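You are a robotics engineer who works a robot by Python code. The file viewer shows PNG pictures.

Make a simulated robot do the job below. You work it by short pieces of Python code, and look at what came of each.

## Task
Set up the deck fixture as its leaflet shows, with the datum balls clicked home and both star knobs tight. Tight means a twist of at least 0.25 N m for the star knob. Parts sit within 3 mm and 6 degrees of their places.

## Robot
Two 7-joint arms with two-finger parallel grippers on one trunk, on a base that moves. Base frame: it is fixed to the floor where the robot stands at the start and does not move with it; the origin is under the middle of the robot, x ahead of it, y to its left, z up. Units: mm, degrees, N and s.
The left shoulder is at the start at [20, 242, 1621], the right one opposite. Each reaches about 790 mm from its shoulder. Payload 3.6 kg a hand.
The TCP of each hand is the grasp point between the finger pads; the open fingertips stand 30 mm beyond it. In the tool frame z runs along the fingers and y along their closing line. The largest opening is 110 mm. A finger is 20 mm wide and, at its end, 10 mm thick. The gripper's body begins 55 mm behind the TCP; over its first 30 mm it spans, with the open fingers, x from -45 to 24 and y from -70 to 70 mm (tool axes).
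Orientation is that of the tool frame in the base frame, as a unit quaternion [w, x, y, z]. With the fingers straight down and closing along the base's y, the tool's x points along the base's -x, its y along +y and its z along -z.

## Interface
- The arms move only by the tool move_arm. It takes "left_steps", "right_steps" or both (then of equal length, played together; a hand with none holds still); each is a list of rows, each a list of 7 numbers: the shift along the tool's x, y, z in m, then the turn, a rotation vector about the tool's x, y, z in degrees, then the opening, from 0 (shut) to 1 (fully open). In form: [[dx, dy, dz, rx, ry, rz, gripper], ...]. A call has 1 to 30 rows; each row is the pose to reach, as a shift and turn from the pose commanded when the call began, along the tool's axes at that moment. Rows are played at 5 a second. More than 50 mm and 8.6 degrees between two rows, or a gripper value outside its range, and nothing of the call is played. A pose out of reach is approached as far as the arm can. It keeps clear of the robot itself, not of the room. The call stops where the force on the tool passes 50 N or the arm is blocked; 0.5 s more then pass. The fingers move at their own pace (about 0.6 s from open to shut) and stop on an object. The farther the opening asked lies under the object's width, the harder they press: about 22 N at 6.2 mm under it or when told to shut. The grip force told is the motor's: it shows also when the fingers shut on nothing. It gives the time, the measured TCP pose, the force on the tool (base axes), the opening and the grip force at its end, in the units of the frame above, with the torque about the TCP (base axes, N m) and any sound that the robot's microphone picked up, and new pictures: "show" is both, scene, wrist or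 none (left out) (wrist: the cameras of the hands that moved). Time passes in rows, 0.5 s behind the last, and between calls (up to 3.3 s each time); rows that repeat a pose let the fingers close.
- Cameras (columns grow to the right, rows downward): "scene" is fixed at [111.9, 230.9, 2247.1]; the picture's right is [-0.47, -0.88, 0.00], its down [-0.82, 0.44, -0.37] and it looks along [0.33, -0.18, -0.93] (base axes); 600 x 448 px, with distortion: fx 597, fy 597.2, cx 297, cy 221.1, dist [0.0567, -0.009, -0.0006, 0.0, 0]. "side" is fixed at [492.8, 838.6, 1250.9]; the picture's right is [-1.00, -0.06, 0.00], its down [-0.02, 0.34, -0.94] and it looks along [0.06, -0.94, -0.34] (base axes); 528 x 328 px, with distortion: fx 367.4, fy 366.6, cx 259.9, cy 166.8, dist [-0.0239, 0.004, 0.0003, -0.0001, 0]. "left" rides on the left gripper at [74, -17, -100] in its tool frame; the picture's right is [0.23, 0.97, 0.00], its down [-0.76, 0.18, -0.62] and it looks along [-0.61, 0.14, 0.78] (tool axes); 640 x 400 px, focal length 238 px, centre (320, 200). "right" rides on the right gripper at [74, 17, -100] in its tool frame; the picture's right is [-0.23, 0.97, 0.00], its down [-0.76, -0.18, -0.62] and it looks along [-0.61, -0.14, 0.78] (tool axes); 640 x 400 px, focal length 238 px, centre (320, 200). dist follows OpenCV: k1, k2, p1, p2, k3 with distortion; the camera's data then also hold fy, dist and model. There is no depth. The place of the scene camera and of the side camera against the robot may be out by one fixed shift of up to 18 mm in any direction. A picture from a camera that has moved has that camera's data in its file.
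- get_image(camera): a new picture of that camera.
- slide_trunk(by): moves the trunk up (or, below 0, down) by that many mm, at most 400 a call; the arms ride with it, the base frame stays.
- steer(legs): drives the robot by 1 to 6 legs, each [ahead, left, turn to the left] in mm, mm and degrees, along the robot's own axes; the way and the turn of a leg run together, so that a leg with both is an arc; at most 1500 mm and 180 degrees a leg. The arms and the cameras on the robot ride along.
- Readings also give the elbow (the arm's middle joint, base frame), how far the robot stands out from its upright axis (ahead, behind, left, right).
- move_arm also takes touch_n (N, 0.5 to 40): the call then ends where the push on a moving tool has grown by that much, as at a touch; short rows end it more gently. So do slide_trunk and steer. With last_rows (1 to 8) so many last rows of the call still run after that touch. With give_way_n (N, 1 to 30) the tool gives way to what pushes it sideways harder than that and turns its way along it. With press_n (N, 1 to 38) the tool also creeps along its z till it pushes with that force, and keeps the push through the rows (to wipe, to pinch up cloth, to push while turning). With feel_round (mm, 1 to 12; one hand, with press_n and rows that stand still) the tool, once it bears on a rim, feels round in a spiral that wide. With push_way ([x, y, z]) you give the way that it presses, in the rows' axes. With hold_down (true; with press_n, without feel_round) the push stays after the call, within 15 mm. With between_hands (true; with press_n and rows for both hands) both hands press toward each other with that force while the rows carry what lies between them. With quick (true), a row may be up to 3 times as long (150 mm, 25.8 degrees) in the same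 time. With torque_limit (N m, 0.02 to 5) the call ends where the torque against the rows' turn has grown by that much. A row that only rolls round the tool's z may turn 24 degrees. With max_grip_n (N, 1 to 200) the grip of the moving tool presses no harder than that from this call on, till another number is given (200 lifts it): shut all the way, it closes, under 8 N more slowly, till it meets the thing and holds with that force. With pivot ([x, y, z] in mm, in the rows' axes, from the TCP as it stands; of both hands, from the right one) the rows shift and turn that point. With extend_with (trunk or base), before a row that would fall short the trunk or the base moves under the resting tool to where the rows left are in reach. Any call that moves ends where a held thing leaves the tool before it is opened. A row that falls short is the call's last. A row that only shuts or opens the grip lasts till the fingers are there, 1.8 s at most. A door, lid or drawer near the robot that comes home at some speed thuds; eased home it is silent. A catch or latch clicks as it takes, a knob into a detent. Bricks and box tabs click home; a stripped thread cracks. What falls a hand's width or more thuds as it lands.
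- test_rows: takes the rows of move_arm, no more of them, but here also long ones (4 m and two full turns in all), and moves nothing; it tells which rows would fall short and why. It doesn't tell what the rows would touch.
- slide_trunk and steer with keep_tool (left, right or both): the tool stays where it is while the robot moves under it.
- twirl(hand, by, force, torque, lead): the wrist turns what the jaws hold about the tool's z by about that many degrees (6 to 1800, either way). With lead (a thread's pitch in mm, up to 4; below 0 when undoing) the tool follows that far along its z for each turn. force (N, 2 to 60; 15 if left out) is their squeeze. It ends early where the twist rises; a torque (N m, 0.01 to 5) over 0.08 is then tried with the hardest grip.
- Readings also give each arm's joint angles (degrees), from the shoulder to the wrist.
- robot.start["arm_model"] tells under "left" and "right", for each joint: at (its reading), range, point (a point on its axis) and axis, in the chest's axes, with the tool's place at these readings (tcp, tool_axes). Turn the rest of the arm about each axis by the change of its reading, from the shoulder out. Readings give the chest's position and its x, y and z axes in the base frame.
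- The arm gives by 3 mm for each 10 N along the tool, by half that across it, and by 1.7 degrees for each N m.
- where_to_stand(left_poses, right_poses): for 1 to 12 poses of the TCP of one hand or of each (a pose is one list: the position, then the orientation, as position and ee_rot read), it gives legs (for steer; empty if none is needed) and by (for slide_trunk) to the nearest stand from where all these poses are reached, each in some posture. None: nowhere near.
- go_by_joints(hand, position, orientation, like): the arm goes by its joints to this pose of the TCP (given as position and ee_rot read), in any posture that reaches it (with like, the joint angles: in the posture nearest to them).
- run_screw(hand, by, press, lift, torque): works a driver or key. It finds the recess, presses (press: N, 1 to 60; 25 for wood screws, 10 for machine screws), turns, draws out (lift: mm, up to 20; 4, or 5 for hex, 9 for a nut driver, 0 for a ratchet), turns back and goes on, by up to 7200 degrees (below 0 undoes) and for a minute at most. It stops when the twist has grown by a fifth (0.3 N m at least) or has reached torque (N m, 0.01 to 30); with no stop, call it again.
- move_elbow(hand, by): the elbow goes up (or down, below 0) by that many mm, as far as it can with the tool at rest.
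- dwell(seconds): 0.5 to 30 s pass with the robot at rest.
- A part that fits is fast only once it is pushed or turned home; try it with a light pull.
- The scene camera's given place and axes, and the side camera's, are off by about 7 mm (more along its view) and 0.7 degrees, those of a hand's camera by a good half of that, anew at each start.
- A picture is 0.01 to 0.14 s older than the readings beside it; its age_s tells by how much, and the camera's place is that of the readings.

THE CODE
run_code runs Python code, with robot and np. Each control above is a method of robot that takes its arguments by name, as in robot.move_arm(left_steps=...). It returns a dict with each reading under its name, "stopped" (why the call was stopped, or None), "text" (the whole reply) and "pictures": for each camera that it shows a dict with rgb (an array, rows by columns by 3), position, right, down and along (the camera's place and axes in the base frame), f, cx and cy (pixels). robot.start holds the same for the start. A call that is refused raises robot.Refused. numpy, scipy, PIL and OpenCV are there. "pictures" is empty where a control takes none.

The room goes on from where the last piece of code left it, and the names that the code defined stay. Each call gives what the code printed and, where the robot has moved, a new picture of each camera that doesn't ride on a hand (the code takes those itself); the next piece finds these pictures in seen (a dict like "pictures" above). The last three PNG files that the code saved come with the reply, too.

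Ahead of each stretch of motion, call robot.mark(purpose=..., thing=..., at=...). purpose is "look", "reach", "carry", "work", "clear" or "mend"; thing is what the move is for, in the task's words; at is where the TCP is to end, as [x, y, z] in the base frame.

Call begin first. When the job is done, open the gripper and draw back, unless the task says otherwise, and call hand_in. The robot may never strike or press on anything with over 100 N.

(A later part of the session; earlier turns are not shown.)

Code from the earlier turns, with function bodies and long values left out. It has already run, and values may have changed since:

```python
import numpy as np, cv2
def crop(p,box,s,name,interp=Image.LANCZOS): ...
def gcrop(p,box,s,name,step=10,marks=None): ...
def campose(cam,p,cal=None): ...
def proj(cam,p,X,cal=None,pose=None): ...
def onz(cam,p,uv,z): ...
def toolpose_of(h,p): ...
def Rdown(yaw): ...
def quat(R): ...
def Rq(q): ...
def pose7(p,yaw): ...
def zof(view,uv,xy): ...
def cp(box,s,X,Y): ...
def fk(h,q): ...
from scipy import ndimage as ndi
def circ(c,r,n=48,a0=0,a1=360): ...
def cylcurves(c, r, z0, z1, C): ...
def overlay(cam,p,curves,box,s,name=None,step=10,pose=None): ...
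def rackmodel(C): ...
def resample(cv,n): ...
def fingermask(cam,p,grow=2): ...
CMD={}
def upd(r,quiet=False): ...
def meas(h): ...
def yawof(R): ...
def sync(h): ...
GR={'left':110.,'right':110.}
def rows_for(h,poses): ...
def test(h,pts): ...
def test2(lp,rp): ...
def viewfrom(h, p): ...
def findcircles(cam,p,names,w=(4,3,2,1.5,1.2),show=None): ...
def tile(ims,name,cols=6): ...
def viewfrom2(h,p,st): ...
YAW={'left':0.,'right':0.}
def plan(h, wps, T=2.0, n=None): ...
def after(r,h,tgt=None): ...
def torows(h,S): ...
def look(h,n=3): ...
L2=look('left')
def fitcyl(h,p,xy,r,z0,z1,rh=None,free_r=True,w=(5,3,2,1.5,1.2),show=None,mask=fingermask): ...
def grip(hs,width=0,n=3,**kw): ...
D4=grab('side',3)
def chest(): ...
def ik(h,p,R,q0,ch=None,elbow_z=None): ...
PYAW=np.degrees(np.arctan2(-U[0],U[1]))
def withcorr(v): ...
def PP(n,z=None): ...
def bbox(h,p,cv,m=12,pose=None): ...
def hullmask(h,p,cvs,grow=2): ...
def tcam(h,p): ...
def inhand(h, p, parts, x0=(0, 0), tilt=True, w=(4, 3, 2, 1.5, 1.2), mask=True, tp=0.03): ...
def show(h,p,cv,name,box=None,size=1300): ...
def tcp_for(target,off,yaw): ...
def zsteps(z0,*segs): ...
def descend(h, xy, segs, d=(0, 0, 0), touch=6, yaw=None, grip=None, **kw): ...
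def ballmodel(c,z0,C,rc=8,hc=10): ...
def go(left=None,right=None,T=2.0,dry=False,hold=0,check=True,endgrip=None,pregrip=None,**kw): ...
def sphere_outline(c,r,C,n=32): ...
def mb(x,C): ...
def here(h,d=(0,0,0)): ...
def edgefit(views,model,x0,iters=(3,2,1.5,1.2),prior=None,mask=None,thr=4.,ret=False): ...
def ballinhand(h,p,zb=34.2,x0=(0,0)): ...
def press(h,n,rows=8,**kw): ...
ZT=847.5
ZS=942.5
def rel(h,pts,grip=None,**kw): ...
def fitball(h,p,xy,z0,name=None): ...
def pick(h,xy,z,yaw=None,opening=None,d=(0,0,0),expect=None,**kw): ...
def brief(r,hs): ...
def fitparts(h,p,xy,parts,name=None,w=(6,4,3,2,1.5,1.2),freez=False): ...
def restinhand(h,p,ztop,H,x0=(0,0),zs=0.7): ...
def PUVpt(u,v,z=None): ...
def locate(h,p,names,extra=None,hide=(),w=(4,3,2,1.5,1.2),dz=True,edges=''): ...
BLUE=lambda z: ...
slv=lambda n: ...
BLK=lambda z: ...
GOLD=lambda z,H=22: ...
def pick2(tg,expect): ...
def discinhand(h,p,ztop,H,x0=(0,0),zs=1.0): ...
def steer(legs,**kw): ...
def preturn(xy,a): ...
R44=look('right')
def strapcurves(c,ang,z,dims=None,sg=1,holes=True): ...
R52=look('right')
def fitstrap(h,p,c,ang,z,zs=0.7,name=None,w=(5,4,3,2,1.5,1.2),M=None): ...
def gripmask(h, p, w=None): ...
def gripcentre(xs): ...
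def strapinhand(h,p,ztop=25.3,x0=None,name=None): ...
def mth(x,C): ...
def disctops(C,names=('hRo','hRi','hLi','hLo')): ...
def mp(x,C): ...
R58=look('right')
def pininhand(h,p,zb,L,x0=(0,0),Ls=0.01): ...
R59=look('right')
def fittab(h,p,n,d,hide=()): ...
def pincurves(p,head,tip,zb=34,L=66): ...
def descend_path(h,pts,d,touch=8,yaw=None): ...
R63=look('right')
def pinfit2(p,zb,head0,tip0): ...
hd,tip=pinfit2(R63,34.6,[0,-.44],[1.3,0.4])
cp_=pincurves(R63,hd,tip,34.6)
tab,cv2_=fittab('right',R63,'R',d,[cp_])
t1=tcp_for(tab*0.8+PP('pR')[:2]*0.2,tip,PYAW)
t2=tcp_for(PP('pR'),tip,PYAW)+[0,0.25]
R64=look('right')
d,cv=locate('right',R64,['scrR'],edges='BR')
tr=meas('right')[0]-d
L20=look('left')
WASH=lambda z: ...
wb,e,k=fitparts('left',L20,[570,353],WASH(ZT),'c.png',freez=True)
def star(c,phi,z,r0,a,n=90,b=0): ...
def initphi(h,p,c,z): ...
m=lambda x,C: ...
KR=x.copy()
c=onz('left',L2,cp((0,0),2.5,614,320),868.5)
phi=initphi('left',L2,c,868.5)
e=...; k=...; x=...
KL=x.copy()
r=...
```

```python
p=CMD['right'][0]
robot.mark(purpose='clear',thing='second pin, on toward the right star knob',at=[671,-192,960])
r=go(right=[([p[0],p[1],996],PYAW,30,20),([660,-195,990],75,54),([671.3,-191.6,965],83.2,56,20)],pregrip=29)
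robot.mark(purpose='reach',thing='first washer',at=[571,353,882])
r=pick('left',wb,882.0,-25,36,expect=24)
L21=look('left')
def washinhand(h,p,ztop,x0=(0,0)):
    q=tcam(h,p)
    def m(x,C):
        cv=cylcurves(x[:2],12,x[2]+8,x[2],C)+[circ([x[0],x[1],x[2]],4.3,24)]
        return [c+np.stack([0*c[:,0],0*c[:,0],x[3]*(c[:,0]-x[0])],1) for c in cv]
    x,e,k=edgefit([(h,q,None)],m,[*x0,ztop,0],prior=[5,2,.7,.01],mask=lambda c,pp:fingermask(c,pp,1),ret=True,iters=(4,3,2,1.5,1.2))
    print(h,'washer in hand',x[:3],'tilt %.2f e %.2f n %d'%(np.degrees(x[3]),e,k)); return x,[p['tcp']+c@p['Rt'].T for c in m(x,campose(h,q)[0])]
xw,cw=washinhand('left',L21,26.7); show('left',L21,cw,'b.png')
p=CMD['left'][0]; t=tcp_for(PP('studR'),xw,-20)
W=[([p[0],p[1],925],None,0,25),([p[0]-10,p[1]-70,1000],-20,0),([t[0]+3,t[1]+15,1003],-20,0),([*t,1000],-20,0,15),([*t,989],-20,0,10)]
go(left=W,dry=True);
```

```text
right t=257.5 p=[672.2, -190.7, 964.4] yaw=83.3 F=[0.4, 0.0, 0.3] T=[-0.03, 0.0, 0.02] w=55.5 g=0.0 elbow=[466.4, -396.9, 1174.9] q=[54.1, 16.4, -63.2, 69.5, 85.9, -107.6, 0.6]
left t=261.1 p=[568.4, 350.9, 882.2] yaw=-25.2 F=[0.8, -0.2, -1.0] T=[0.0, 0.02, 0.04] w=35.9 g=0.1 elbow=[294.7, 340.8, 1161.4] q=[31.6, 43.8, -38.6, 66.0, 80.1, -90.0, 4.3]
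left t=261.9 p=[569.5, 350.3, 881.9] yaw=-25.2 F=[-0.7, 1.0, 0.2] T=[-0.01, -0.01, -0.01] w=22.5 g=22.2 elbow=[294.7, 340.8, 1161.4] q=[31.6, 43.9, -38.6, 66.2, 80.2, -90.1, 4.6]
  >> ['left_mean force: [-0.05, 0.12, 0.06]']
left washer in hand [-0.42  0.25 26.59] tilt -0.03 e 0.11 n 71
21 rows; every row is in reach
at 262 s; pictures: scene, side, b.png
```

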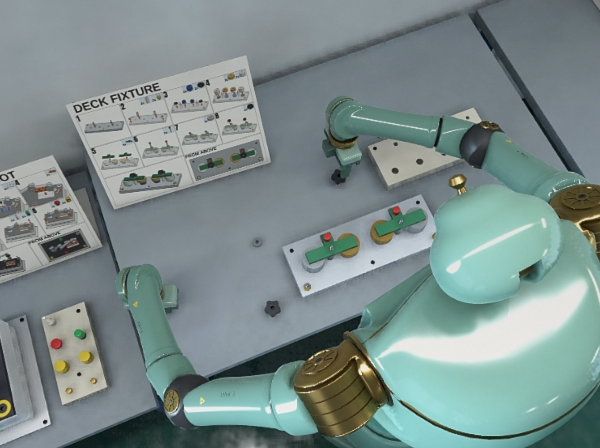

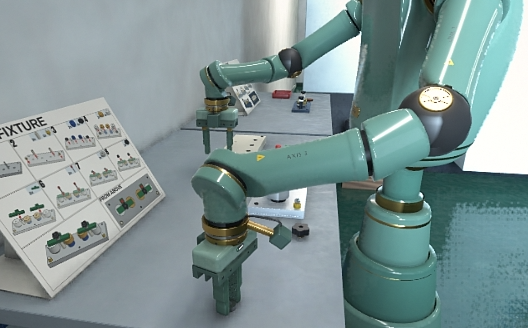

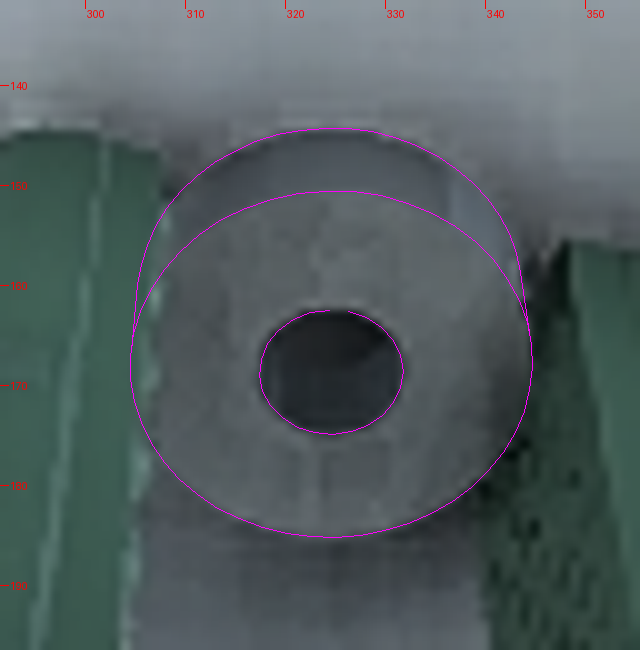

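```python
robot.mark(purpose='carry',thing='first washer onto the right stud',at=[470,-244,962])
r=go(left=W)
L22=look('left'); xw,cw=washinhand('left',L22,26.6,xw[:2])
def studfit(h,p,n,d,hide):
    M=gripmask(h,p)|hullmask(h,p,hide,1); c=PP('stud'+n)+d
    m=lambda x,C: cylcurves(x[:2],3.75,929+d[2],941+d[2],C)[2:]
    x,e,k=edgefit([(h,p,None)],m,c[:2],prior=[1,1],ret=True,iters=(2,1.5,1.2),mask=lambda c_,p_:M); print('stud off',x-c[:2],e,k); return m(x,campose(h,p)[0])
d,cv=locate('left',L22,['scrR','scrF'],hide=[cw],edges='FBR')
t=tcp_for(PP('studR'),xw,-20); print('true',meas('left')[0]-d,'want',t)
C=campose('left',L22)[0]
show('left',L22,cw+cv+cylcurves(PP('studR')+d,3.75,927+d[2],ZS+d[2],C),'a.png',(180,0,470,220));
```

```text
left t=266.6 p=[472.1, -244.3, 990.0] yaw=-19.9 F=[-0.2, 0.3, -0.6] T=[-0.04, 0.04, 0.03] w=22.5 g=22.0 elbow=[390.6, 29.4, 1151.9] q=[46.8, -16.1, -77.3, 76.1, 84.0, -124.1, 101.1]
left washer in hand [-0.66  0.2  27.01] tilt -0.21 e 0.15 n 39
left plate seen off by [-0.1   0.87  0.6  -0.04] e 0.18 n 136
true [ 472.2  -245.17  989.4 ] want [ 468.93 -243.66]
at 267 s; pictures: scene, side, a.png
```

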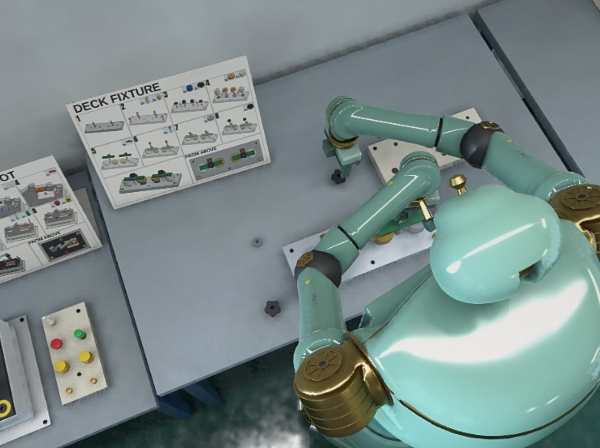

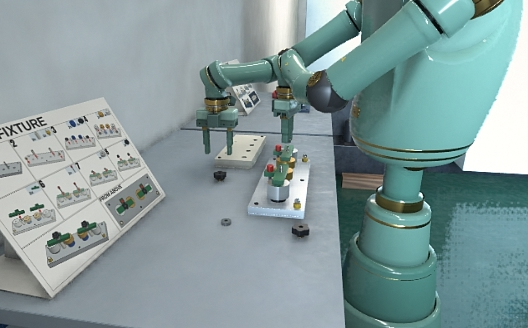

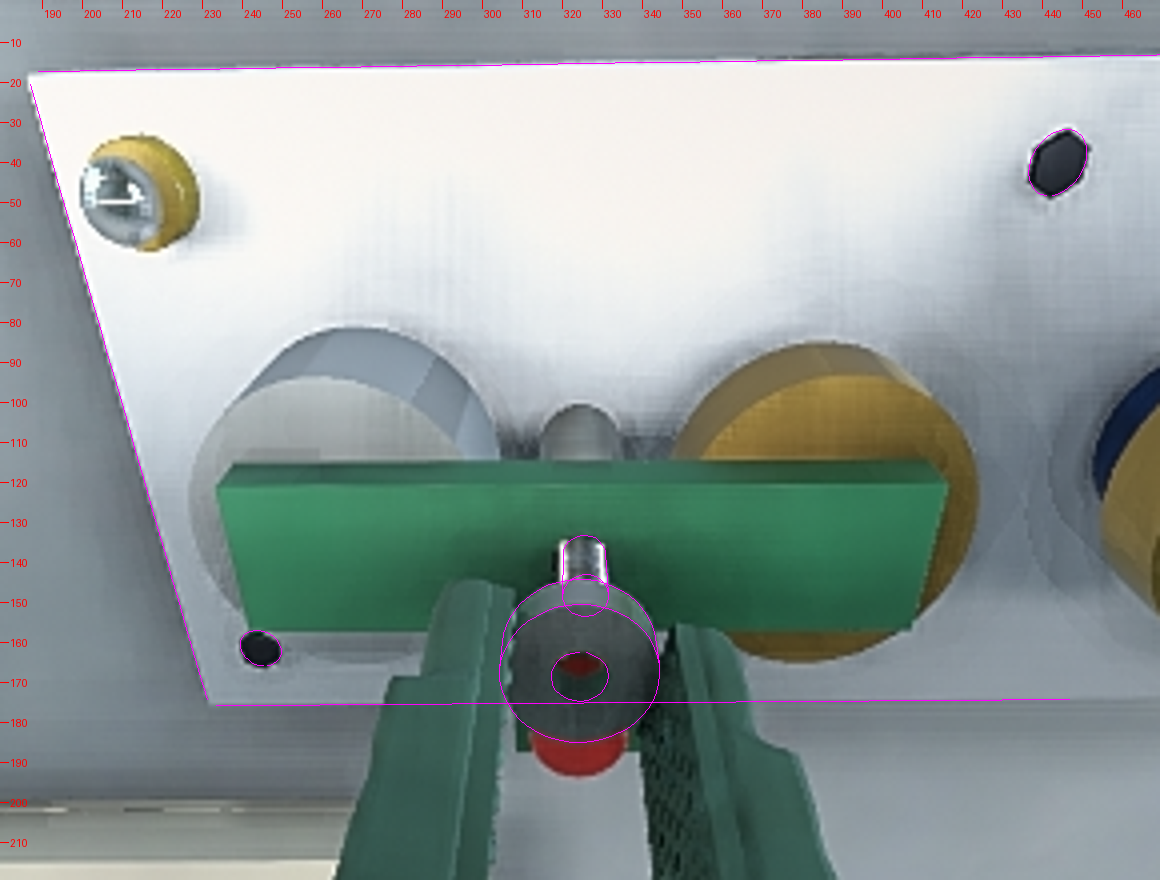

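```python
t=tcp_for(PP('studR'),[-0.5,0.22],-20)+[-0.05,-0.15]
r=descend('left',t,[(981,2.4),(973,1.8),(966,4),(959,1.6)],d,touch=9,yaw=-20)
L23=look('left'); xw2,cw=washinhand('left',L23,26.6,xw[:2]); d,cv=locate('left',L23,['scrR','scrF'],hide=[cw],edges='FBR'); tr=meas('left')[0]-d; print('true',tr,t,'washer top',tr[2]-xw2[2])
show('left',L23,cw+cv,'a.png',(180,0,470,220));
```

```text
left t=270.6 p=[468.8, -244.5, 962.9] yaw=-19.9 F=[1.3, -0.2, 1.5] T=[0.0, -0.01, -0.01] w=22.5 g=22.5 elbow=[384.6, 31.0, 1143.4] q=[44.6, -15.8, -78.7, 73.2, 78.8, -118.5, 96.5]
  >> ["stopped in row 16 (left hand): the force on the tool changed by as much as was asked; the commanded pose now lies on the row's line, as far along as the tool got"]
left washer in hand [-0.45  0.29 26.78] tilt -0.09 e 0.17 n 14
left plate seen off by [-0.81 -1.03  1.26  0.03] e 0.23 n 100
true [ 469.61 -243.47  961.64] [ 469.01 -243.88] washer top 934.8624319701519
at 271 s; pictures: scene, side, a.png
```

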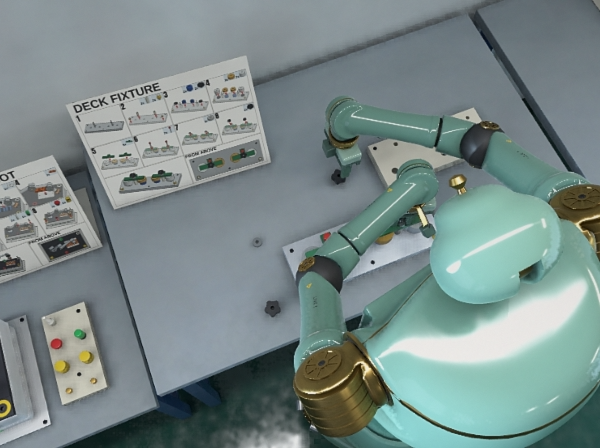

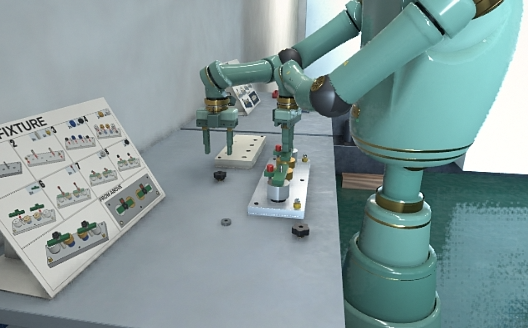

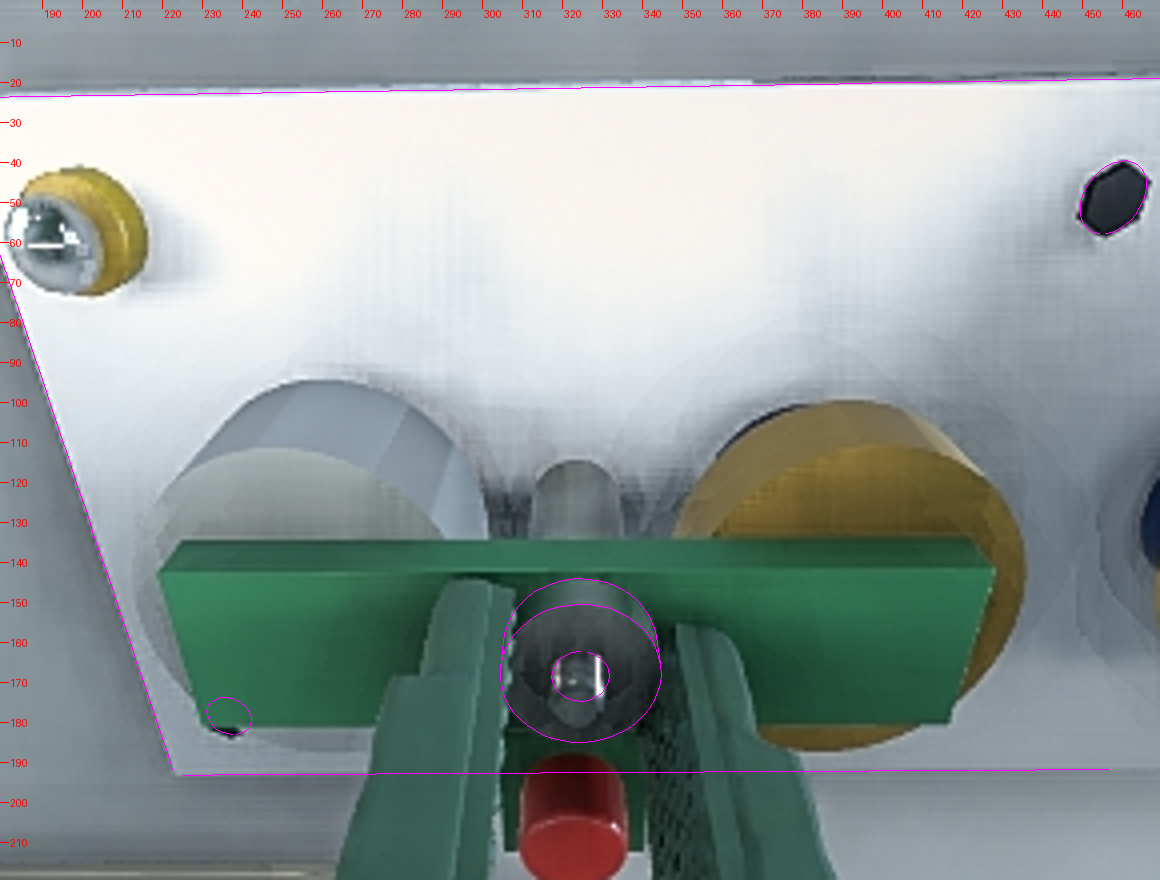

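```python
p=CMD['left'][0]; wa=np.array([615.0,74.5])
robot.mark(purpose='reach',thing='second washer',at=[615,74,882])
r=go(left=[([p[0],p[1],996],-20,34,20),([p[0]+25,p[1]+60,1002],-20,36),([605,55,985],-20,40),([*wa,960],-20,40,28),([*wa,925],-20,40,18)],pregrip=33)
L24=look('left'); wa2,e,k=fitparts('left',L24,wa,WASH(ZT),'c.png',freez=True)
assert np.linalg.norm(wa2-wa)<5 and e<0.3 and k>50
xx,e,k=edgefit([('left',L24,None)],lambda x,C:cylcurves(x[:2],12,x[2]-8,x[2],C)+[circ([x[0],x[1],x[2]],4.3,24)],[*wa2,855],prior=[2,2,1],mask=fingermask,ret=True); print(xx,e,k)
d,cv=locate('left',L24,['scrL'],edges='BL'); crop(L24,(0,0,640,300),2.5,'a.png');
```

```text
left t=274.3 p=[615.6, 78.2, 925.6] yaw=-20.1 F=[0.2, -0.7, -0.2] T=[-0.01, 0.02, 0.0] w=39.7 g=0.1 elbow=[377.6, 238.3, 1141.6] q=[43.7, 21.5, -56.4, 77.5, 79.2, -108.3, 52.6]
part at [614.75  74.79  -0.76] off [-0.25  0.29] e 0.11 n 122
[614.7   74.79 854.37] 0.0986062913722219 102
left plate seen off by [-0.23  0.21  0.32 -0.03] e 0.17 n 33
at 274 s; pictures: scene, side, c.png, a.png
```

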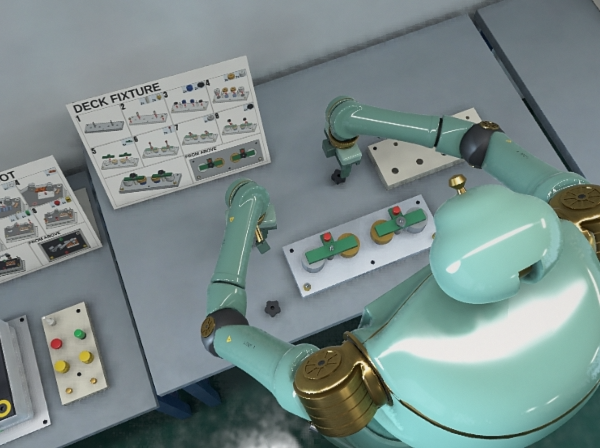

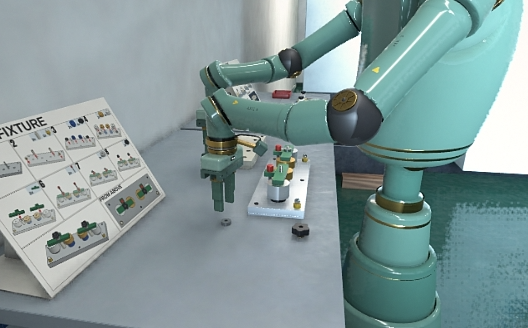

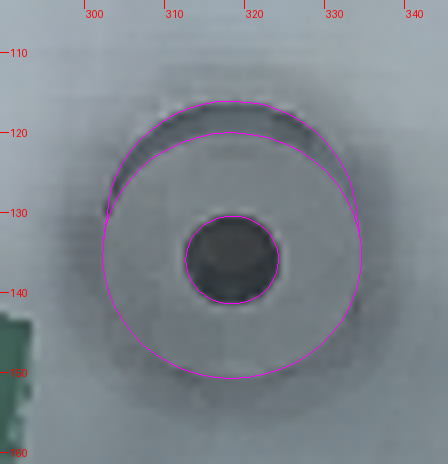

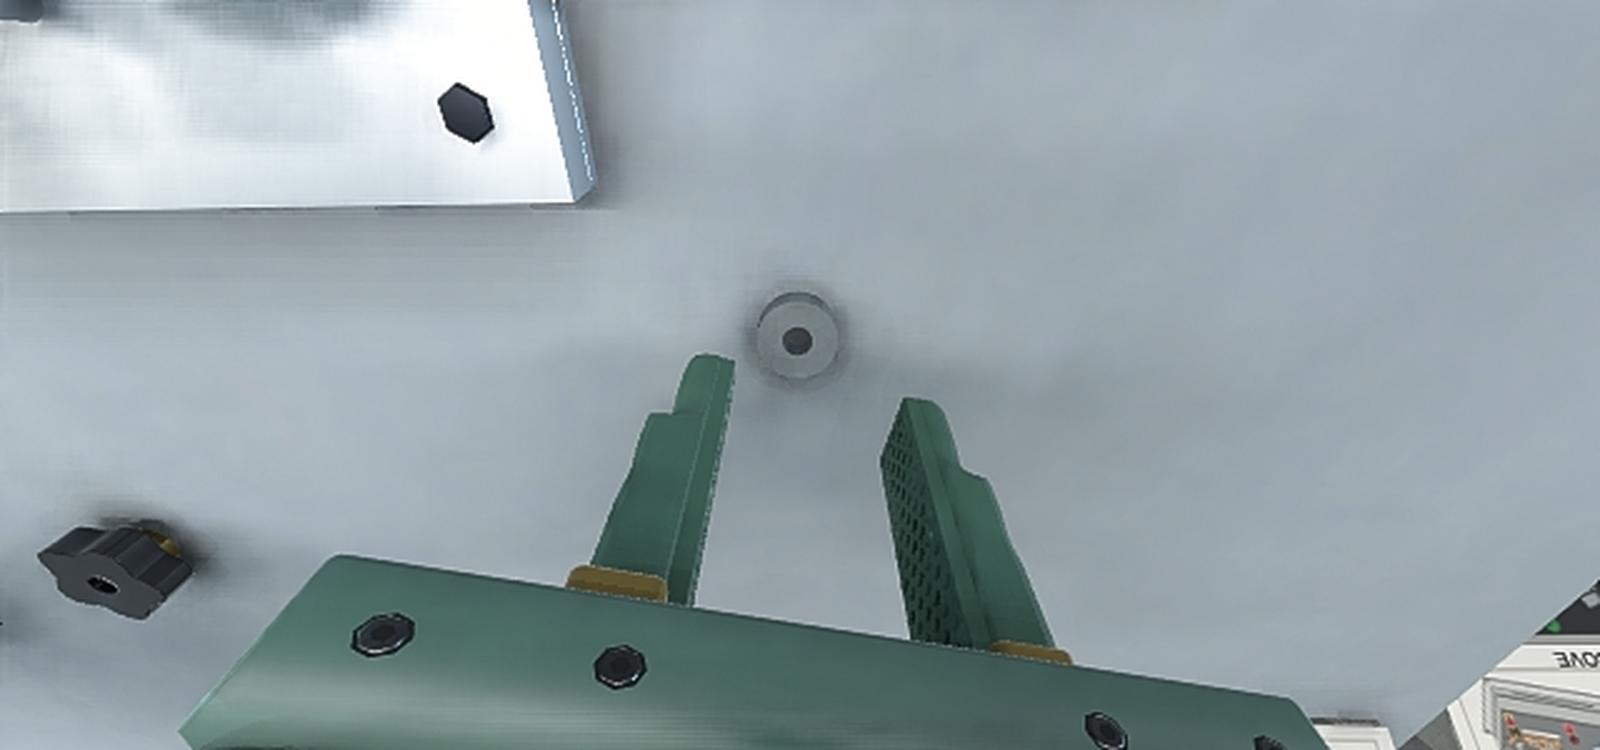

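```python
r=pick('left',xx[:2],881.5,-20,36,expect=24)
L25=look('left'); xw,cw=washinhand('left',L25,26.9)
p=CMD['left'][0]; t=tcp_for(PP('studL'),xw,-20)
robot.mark(purpose='carry',thing='second washer onto the left stud',at=[489,-65,962])
r=go(left=[([p[0],p[1],930],None,0,25),([p[0]-45,p[1]-45,1000],-20,0),([t[0]+5,t[1]+8,1001],-20,0,35),([*t,999],-20,0,10),([*t,989],-20,0,10)])
L26=look('left'); xw2,cw=washinhand('left',L26,xw[2],xw[:2])
d,cv=locate('left',L26,['scrL','scrF'],hide=[cw],edges='FBL')
t=tcp_for(PP('studL'),xw,-20); print('true',meas('left')[0]-d,'want',t)
C=campose('left',L26)[0]
show('left',L26,cw+cv+cylcurves(PP('studL')+d,3.75,927+d[2],ZS+d[2],C),'a.png',(180,0,470,220));
```

```text
left t=276.7 p=[613.7, 73.6, 881.8] yaw=-20.1 F=[-1.0, -0.1, -0.6] T=[0.01, 0.03, 0.01] w=35.8 g=0.0 elbow=[373.8, 219.6, 1130.8] q=[41.8, 18.4, -57.5, 69.3, 72.7, -99.4, 45.8]
left t=277.5 p=[614.1, 73.2, 882.3] yaw=-19.6 F=[-0.2, 0.1, 0.6] T=[0.01, -0.01, 0.0] w=22.3 g=21.8 elbow=[373.6, 219.6, 1130.2] q=[41.7, 18.4, -57.4, 69.5, 72.7, -99.6, 46.5]
  >> ['left_mean force: [-0.02, 0.23, 0.14]']
left washer in hand [ 0.13  0.25 26.79] tilt 0.02 e 0.10 n 72
left t=280.2 p=[490.4, -66.2, 988.9] yaw=-19.9 F=[-0.5, 0.1, -0.3] T=[0.0, 0.01, 0.01] w=22.4 g=21.8 elbow=[384.2, 199.6, 1130.3] q=[44.2, 14.9, -70.8, 105.4, 92.1, -129.5, 98.9]
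left washer in hand [ 0.14  0.37 26.72] tilt -0.04 e 0.13 n 25
left plate seen off by [ 0.45 -0.58  0.53 -0.01] e 0.16 n 115
true [489.95 -65.62 988.37] want [489.21 -65.05]
at 280 s; pictures: scene, side, a.png
```

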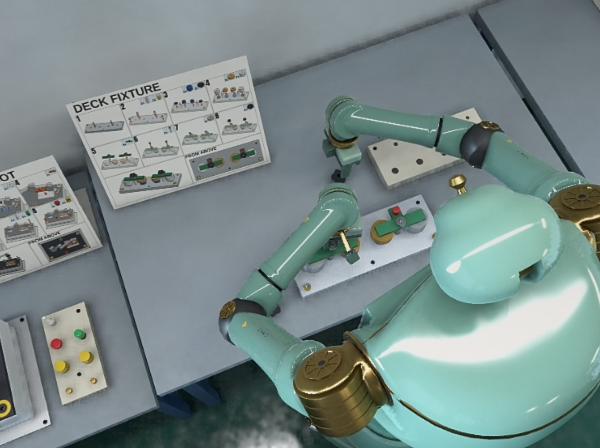

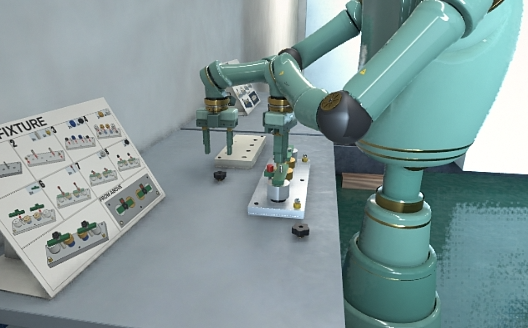

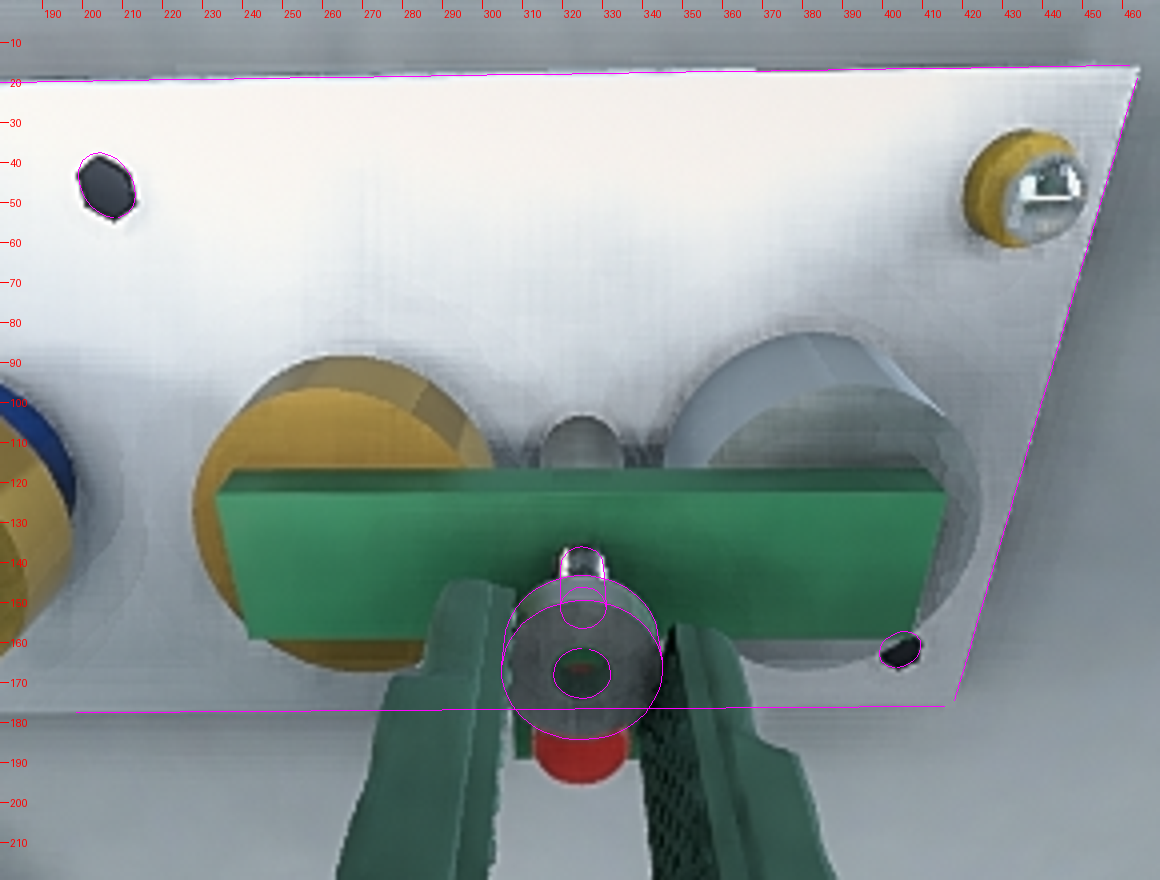

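```python
import inspect
print(d,t,CMD,YAW,GR)
robot.mark(purpose="carry",thing="second washer",at=[489.2,-65.0,961.7])
r=descend('left',t,[(981,2.4),(973,1.8),(966,4),(959,1.6)],d,touch=9,yaw=-20)
print(r['stopped']); print(meas('left'))
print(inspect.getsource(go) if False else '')
```

```text
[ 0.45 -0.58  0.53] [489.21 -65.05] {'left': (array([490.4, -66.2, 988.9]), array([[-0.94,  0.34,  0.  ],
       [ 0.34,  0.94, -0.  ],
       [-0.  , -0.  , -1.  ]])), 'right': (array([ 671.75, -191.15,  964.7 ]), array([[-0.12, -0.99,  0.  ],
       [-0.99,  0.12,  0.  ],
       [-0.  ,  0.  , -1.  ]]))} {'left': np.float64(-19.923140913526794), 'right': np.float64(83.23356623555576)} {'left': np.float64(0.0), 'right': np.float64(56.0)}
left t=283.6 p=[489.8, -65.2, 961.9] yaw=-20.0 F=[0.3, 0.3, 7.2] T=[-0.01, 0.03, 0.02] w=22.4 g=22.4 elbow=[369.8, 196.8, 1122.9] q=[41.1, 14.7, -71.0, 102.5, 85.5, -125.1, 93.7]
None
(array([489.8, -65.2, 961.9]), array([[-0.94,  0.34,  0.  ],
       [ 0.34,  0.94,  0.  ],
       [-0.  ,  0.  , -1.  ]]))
at 284 s; pictures: scene, side
```

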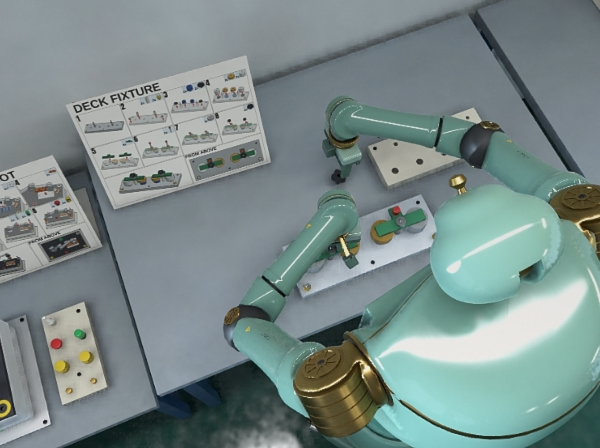

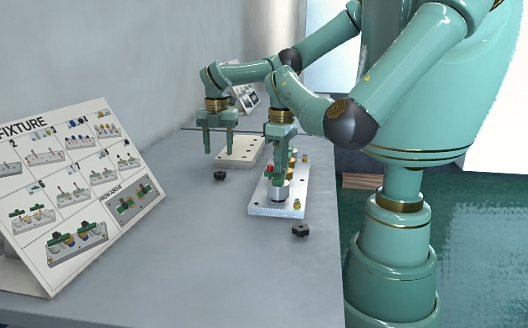

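```python
p=look('left')
from PIL import Image
Image.fromarray(p['rgb']).resize((1280,800),Image.LANCZOS).save('a.png')
print(KL,KR)
```

```text
[443.69 117.39   8.5  868.5   17.64   2.26   4.42   0.02] [ 671.3  -191.63   65.21  869.5    17.39    2.28    4.37   -0.02]
at 284 s; pictures: a.png
```

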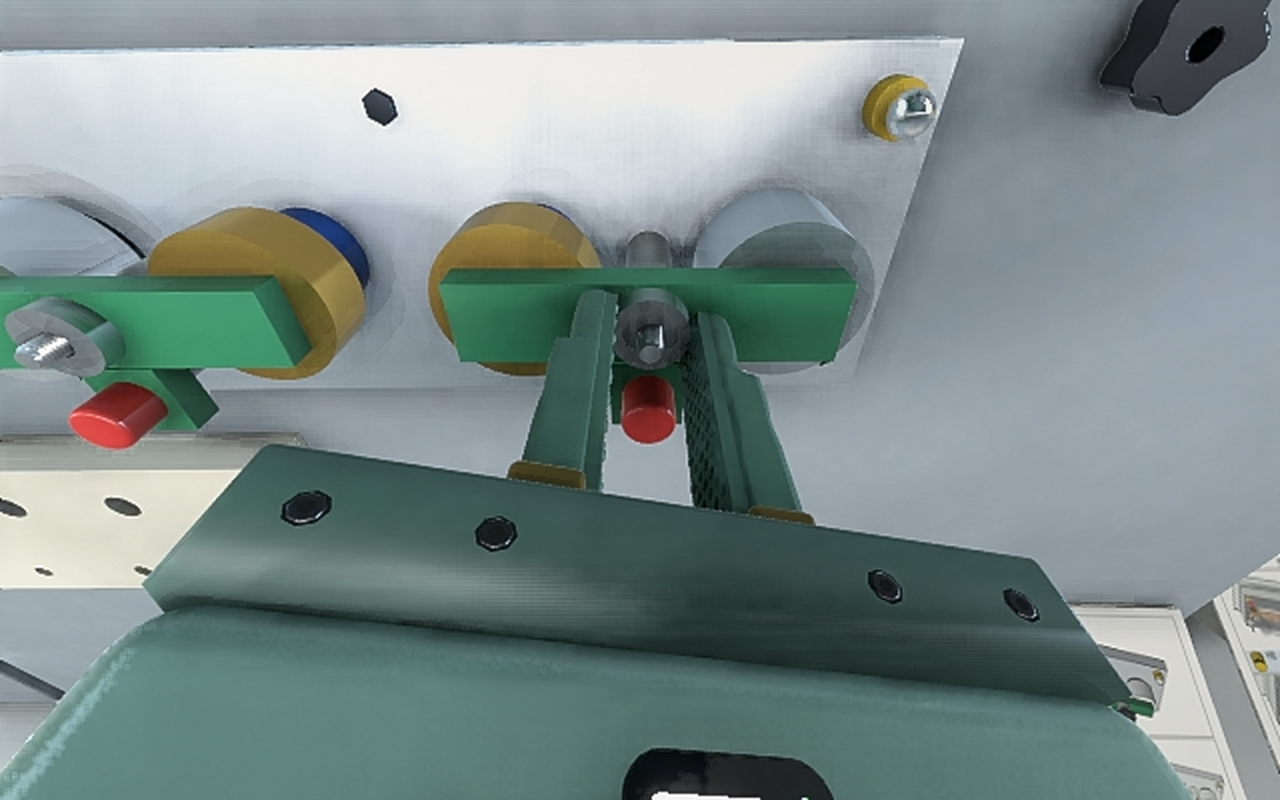

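```python
p0=meas('left')[0]; here('left')
robot.mark(purpose="reach",thing="left star knob",at=[443.7,118.0,892.3])
r=go(left=[([p0[0],p0[1],998],-20,34,20),([462,45,1000],-25,52),([443.7,118,948],-27.5,54,30)],pregrip=33)
pl=look('left'); pr=look('right')
def fitknob(h,p,K):
    def m(x,C): return [np.vstack([star(x[:2],x[2],x[3],17.5,2.27),star(x[:2],x[2],x[3],17.5,2.27)[:1]]),circ([x[0],x[1],x[3]],4.4,24)]
    x,e,k=edgefit([(h,p,None)],m,[K[0],K[1],K[2],869.5],prior=[5,5,8,.3],mask=lambda c,pp:gripmask(c,pp),ret=True,iters=(5,4,3,2,1.5,1.2))
    print(h,'knob',x,'e %.2f n %d'%(e,k)); return x,m(x,None)
xl,cl=fitknob('left',pl,KL); xr,cr=fitknob('right',pr,KR)
show('left',pl,cl,'a.png'); show('right',pr,cr,'b.png')
Image.fromarray(np.vstack([pl['rgb'],pr['rgb']])).save('c.png')
```

```text
left t=287.1 p=[442.9, 117.8, 946.3] yaw=-27.3 F=[0.1, -0.1, -0.5] T=[-0.04, -0.03, -0.01] w=53.7 g=0.0 elbow=[267.0, 347.1, 1153.3] q=[27.0, 46.8, -58.9, 120.7, 80.8, -111.1, 65.2]
left knob [443.88 117.21   8.74 869.76] e 0.15 n 107
right knob [ 671.61 -191.8    65.18  869.43] e 0.14 n 83
at 287 s; pictures: scene, side, a.png, b.png, c.png
```

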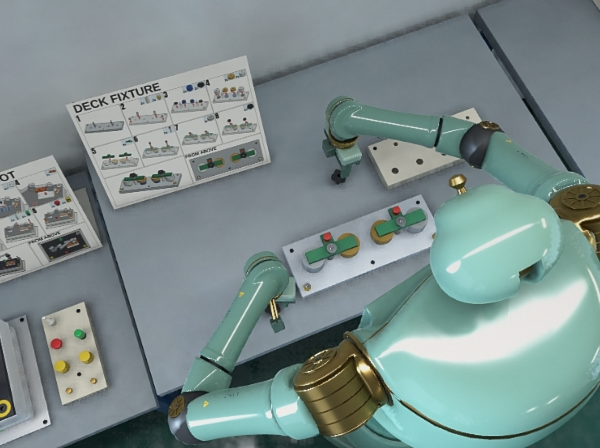

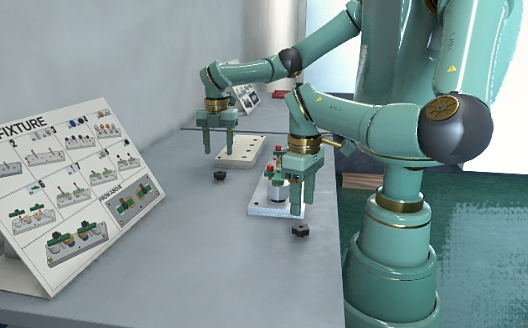

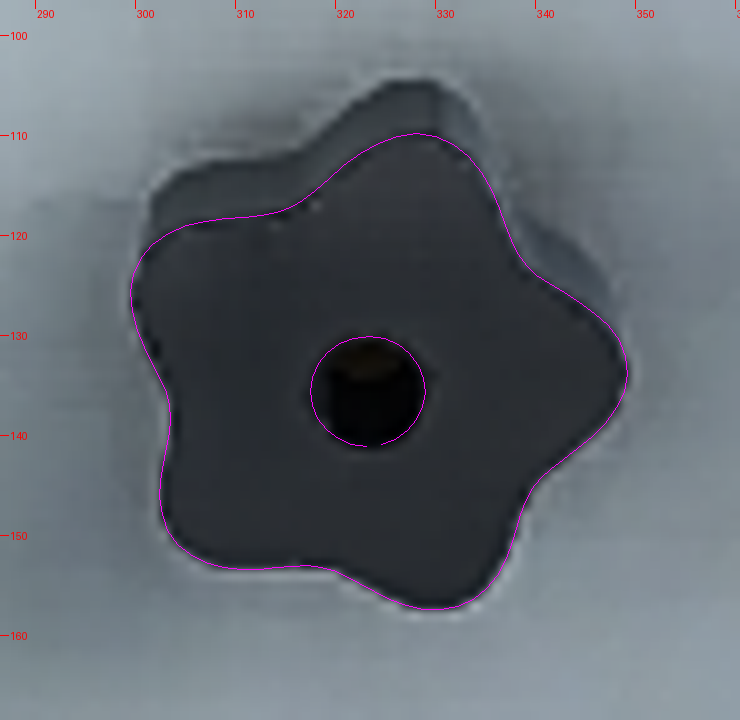

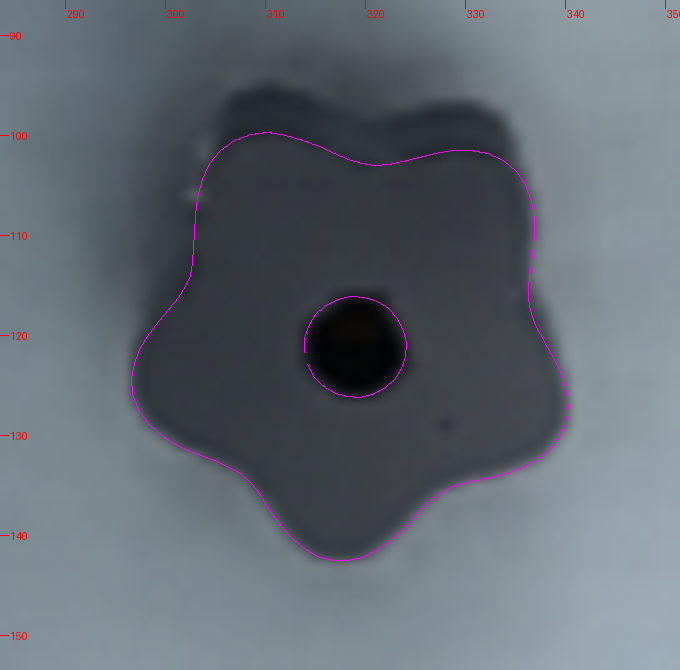

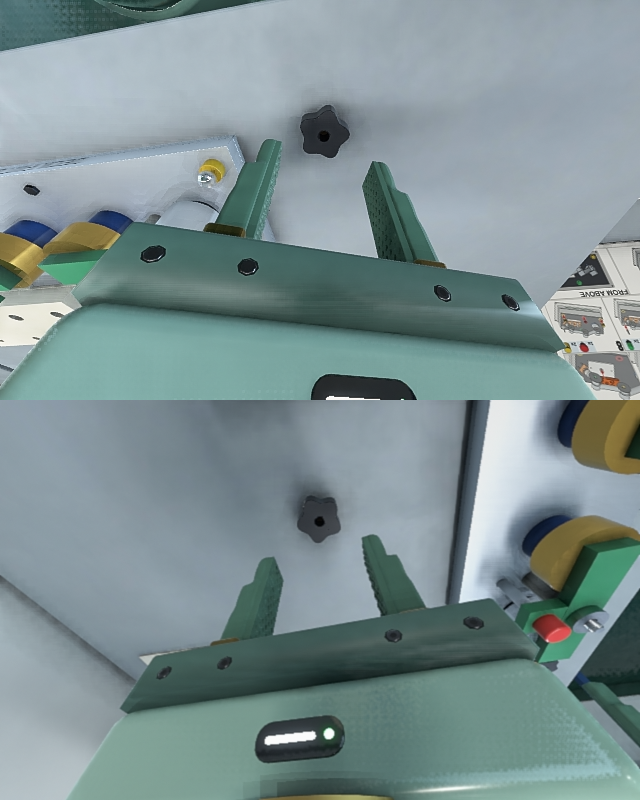

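```python
tg={'left':(xl[:2],xl[2]-36),'right':(xr[:2],xr[2])}
S={}
N=9
for h,(xy,yw) in tg.items():
    here(h); p=CMD[h][0]; y0=YAW[h]
    zs=np.concatenate([np.linspace(p[2],896.3,N-1)[1:],[894.3,892.3]])
    f=np.clip(np.arange(1,N+1)/4,0,1)
    S[h]=np.array([[*(p[:2]+(xy-p[:2])*a),z,y0+(yw-y0)*a,54] for a,z in zip(f,zs)])
    print(S[h])
args={h+'_steps':torows(h,S[h]) for h in S}
print(robot.test_rows(**args)['text'])
robot.mark(purpose="reach",thing="both star knobs",at=[443.9,117.2,892.3])
r=upd(robot.move_arm(**args,touch_n=8))
for h in S: GR[h]=54; after(r,h,S[h][-1])
brief(r,list(S))
if not r['stopped']:
    pl=look('left'); pr=look('right')
    xl2,cl=fitknob('left',pl,xl); xr2,cr=fitknob('right',pr,xr)
    print(xl2[:2]-meas('left')[0][:2],xr2[:2]-meas('right')[0][:2])
    if max(np.linalg.norm(xl2[:2]-meas('left')[0][:2]),np.linalg.norm(xr2[:2]-meas('right')[0][:2]))<2:
        r=grip(['left','right'],0,2)
    pl=look('left'); pr=look('right')
    Image.fromarray(np.vstack([pl['rgb'],pr['rgb']])).resize((1280,1600),Image.LANCZOS).save('c.png')
```

```text
[[443.14 117.65 939.16 -27.28  54.  ]
 [443.39 117.51 932.01 -27.28  54.  ]
 [443.63 117.36 924.87 -27.27  54.  ]
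 [443.88 117.21 917.73 -27.26  54.  ]
 [443.88 117.21 910.59 -27.26  54.  ]
 [443.88 117.21 903.44 -27.26  54.  ]
 [443.88 117.21 896.3  -27.26  54.  ]
 [443.88 117.21 894.3  -27.26  54.  ]
 [443.88 117.21 892.3  -27.26  54.  ]]
[[ 671.9  -191.05  954.76   78.72   54.  ]
 [ 671.81 -191.3   945.01   74.2    54.  ]
 [ 671.71 -191.55  935.27   69.69   54.  ]
 [ 671.61 -191.8   925.53   65.18   54.  ]
 [ 671.61 -191.8   915.79   65.18   54.  ]
 [ 671.61 -191.8   906.04   65.18   54.  ]
 [ 671.61 -191.8   896.3    65.18   54.  ]
 [ 671.61 -191.8   894.3    65.18   54.  ]
 [ 671.61 -191.8   892.3    65.18   54.  ]]
every row is in reach
left t=290.7 p=[443.8, 118.5, 891.3] yaw=-27.4 F=[-0.4, -0.5, 1.1] T=[0.0, 0.01, -0.03] w=53.7 g=0.1 elbow=[257.0, 334.4, 1133.0] q=[22.6, 43.7, -59.9, 112.2, 70.1, -101.4, 57.0]
right t=290.7 p=[671.7, -191.4, 890.6] yaw=65.3 F=[0.3, -0.4, -0.4] T=[0.01, 0.05, 0.02] w=54.3 g=0.0 elbow=[451.9, -368.5, 1155.3] q=[50.1, 11.1, -63.6, 55.4, 75.6, -94.1, 6.5]
left knob [444.07 117.92   8.35 869.31] e 0.13 n 101
right knob [ 671.   -192.27   65.47  869.43] e 0.09 n 83
[ 0.27 -0.58] [-0.7  -0.87]
left t=292.3 p=[443.0, 118.8, 892.0] yaw=-27.4 F=[0.1, 0.4, 4.2] T=[0.03, 0.03, -0.04] w=37.2 g=21.9 elbow=[254.1, 330.9, 1133.5] q=[22.7, 43.6, -59.9, 112.2, 70.2, -101.6, 57.1]
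right t=292.3 p=[671.3, -191.0, 891.0] yaw=65.3 F=[-0.7, 0.3, 0.5] T=[-0.01, -0.01, -0.02] w=37.0 g=22.5 elbow=[451.9, -368.5, 1155.3] q=[50.1, 11.1, -63.6, 55.4, 75.7, -94.2, 6.6]
  >> ['left_mean force: [-0.36, 0.37, 1.26]', 'right_mean force: [-0.34, -0.08, 0.91]']
at 292 s; pictures: scene, side, c.png
```

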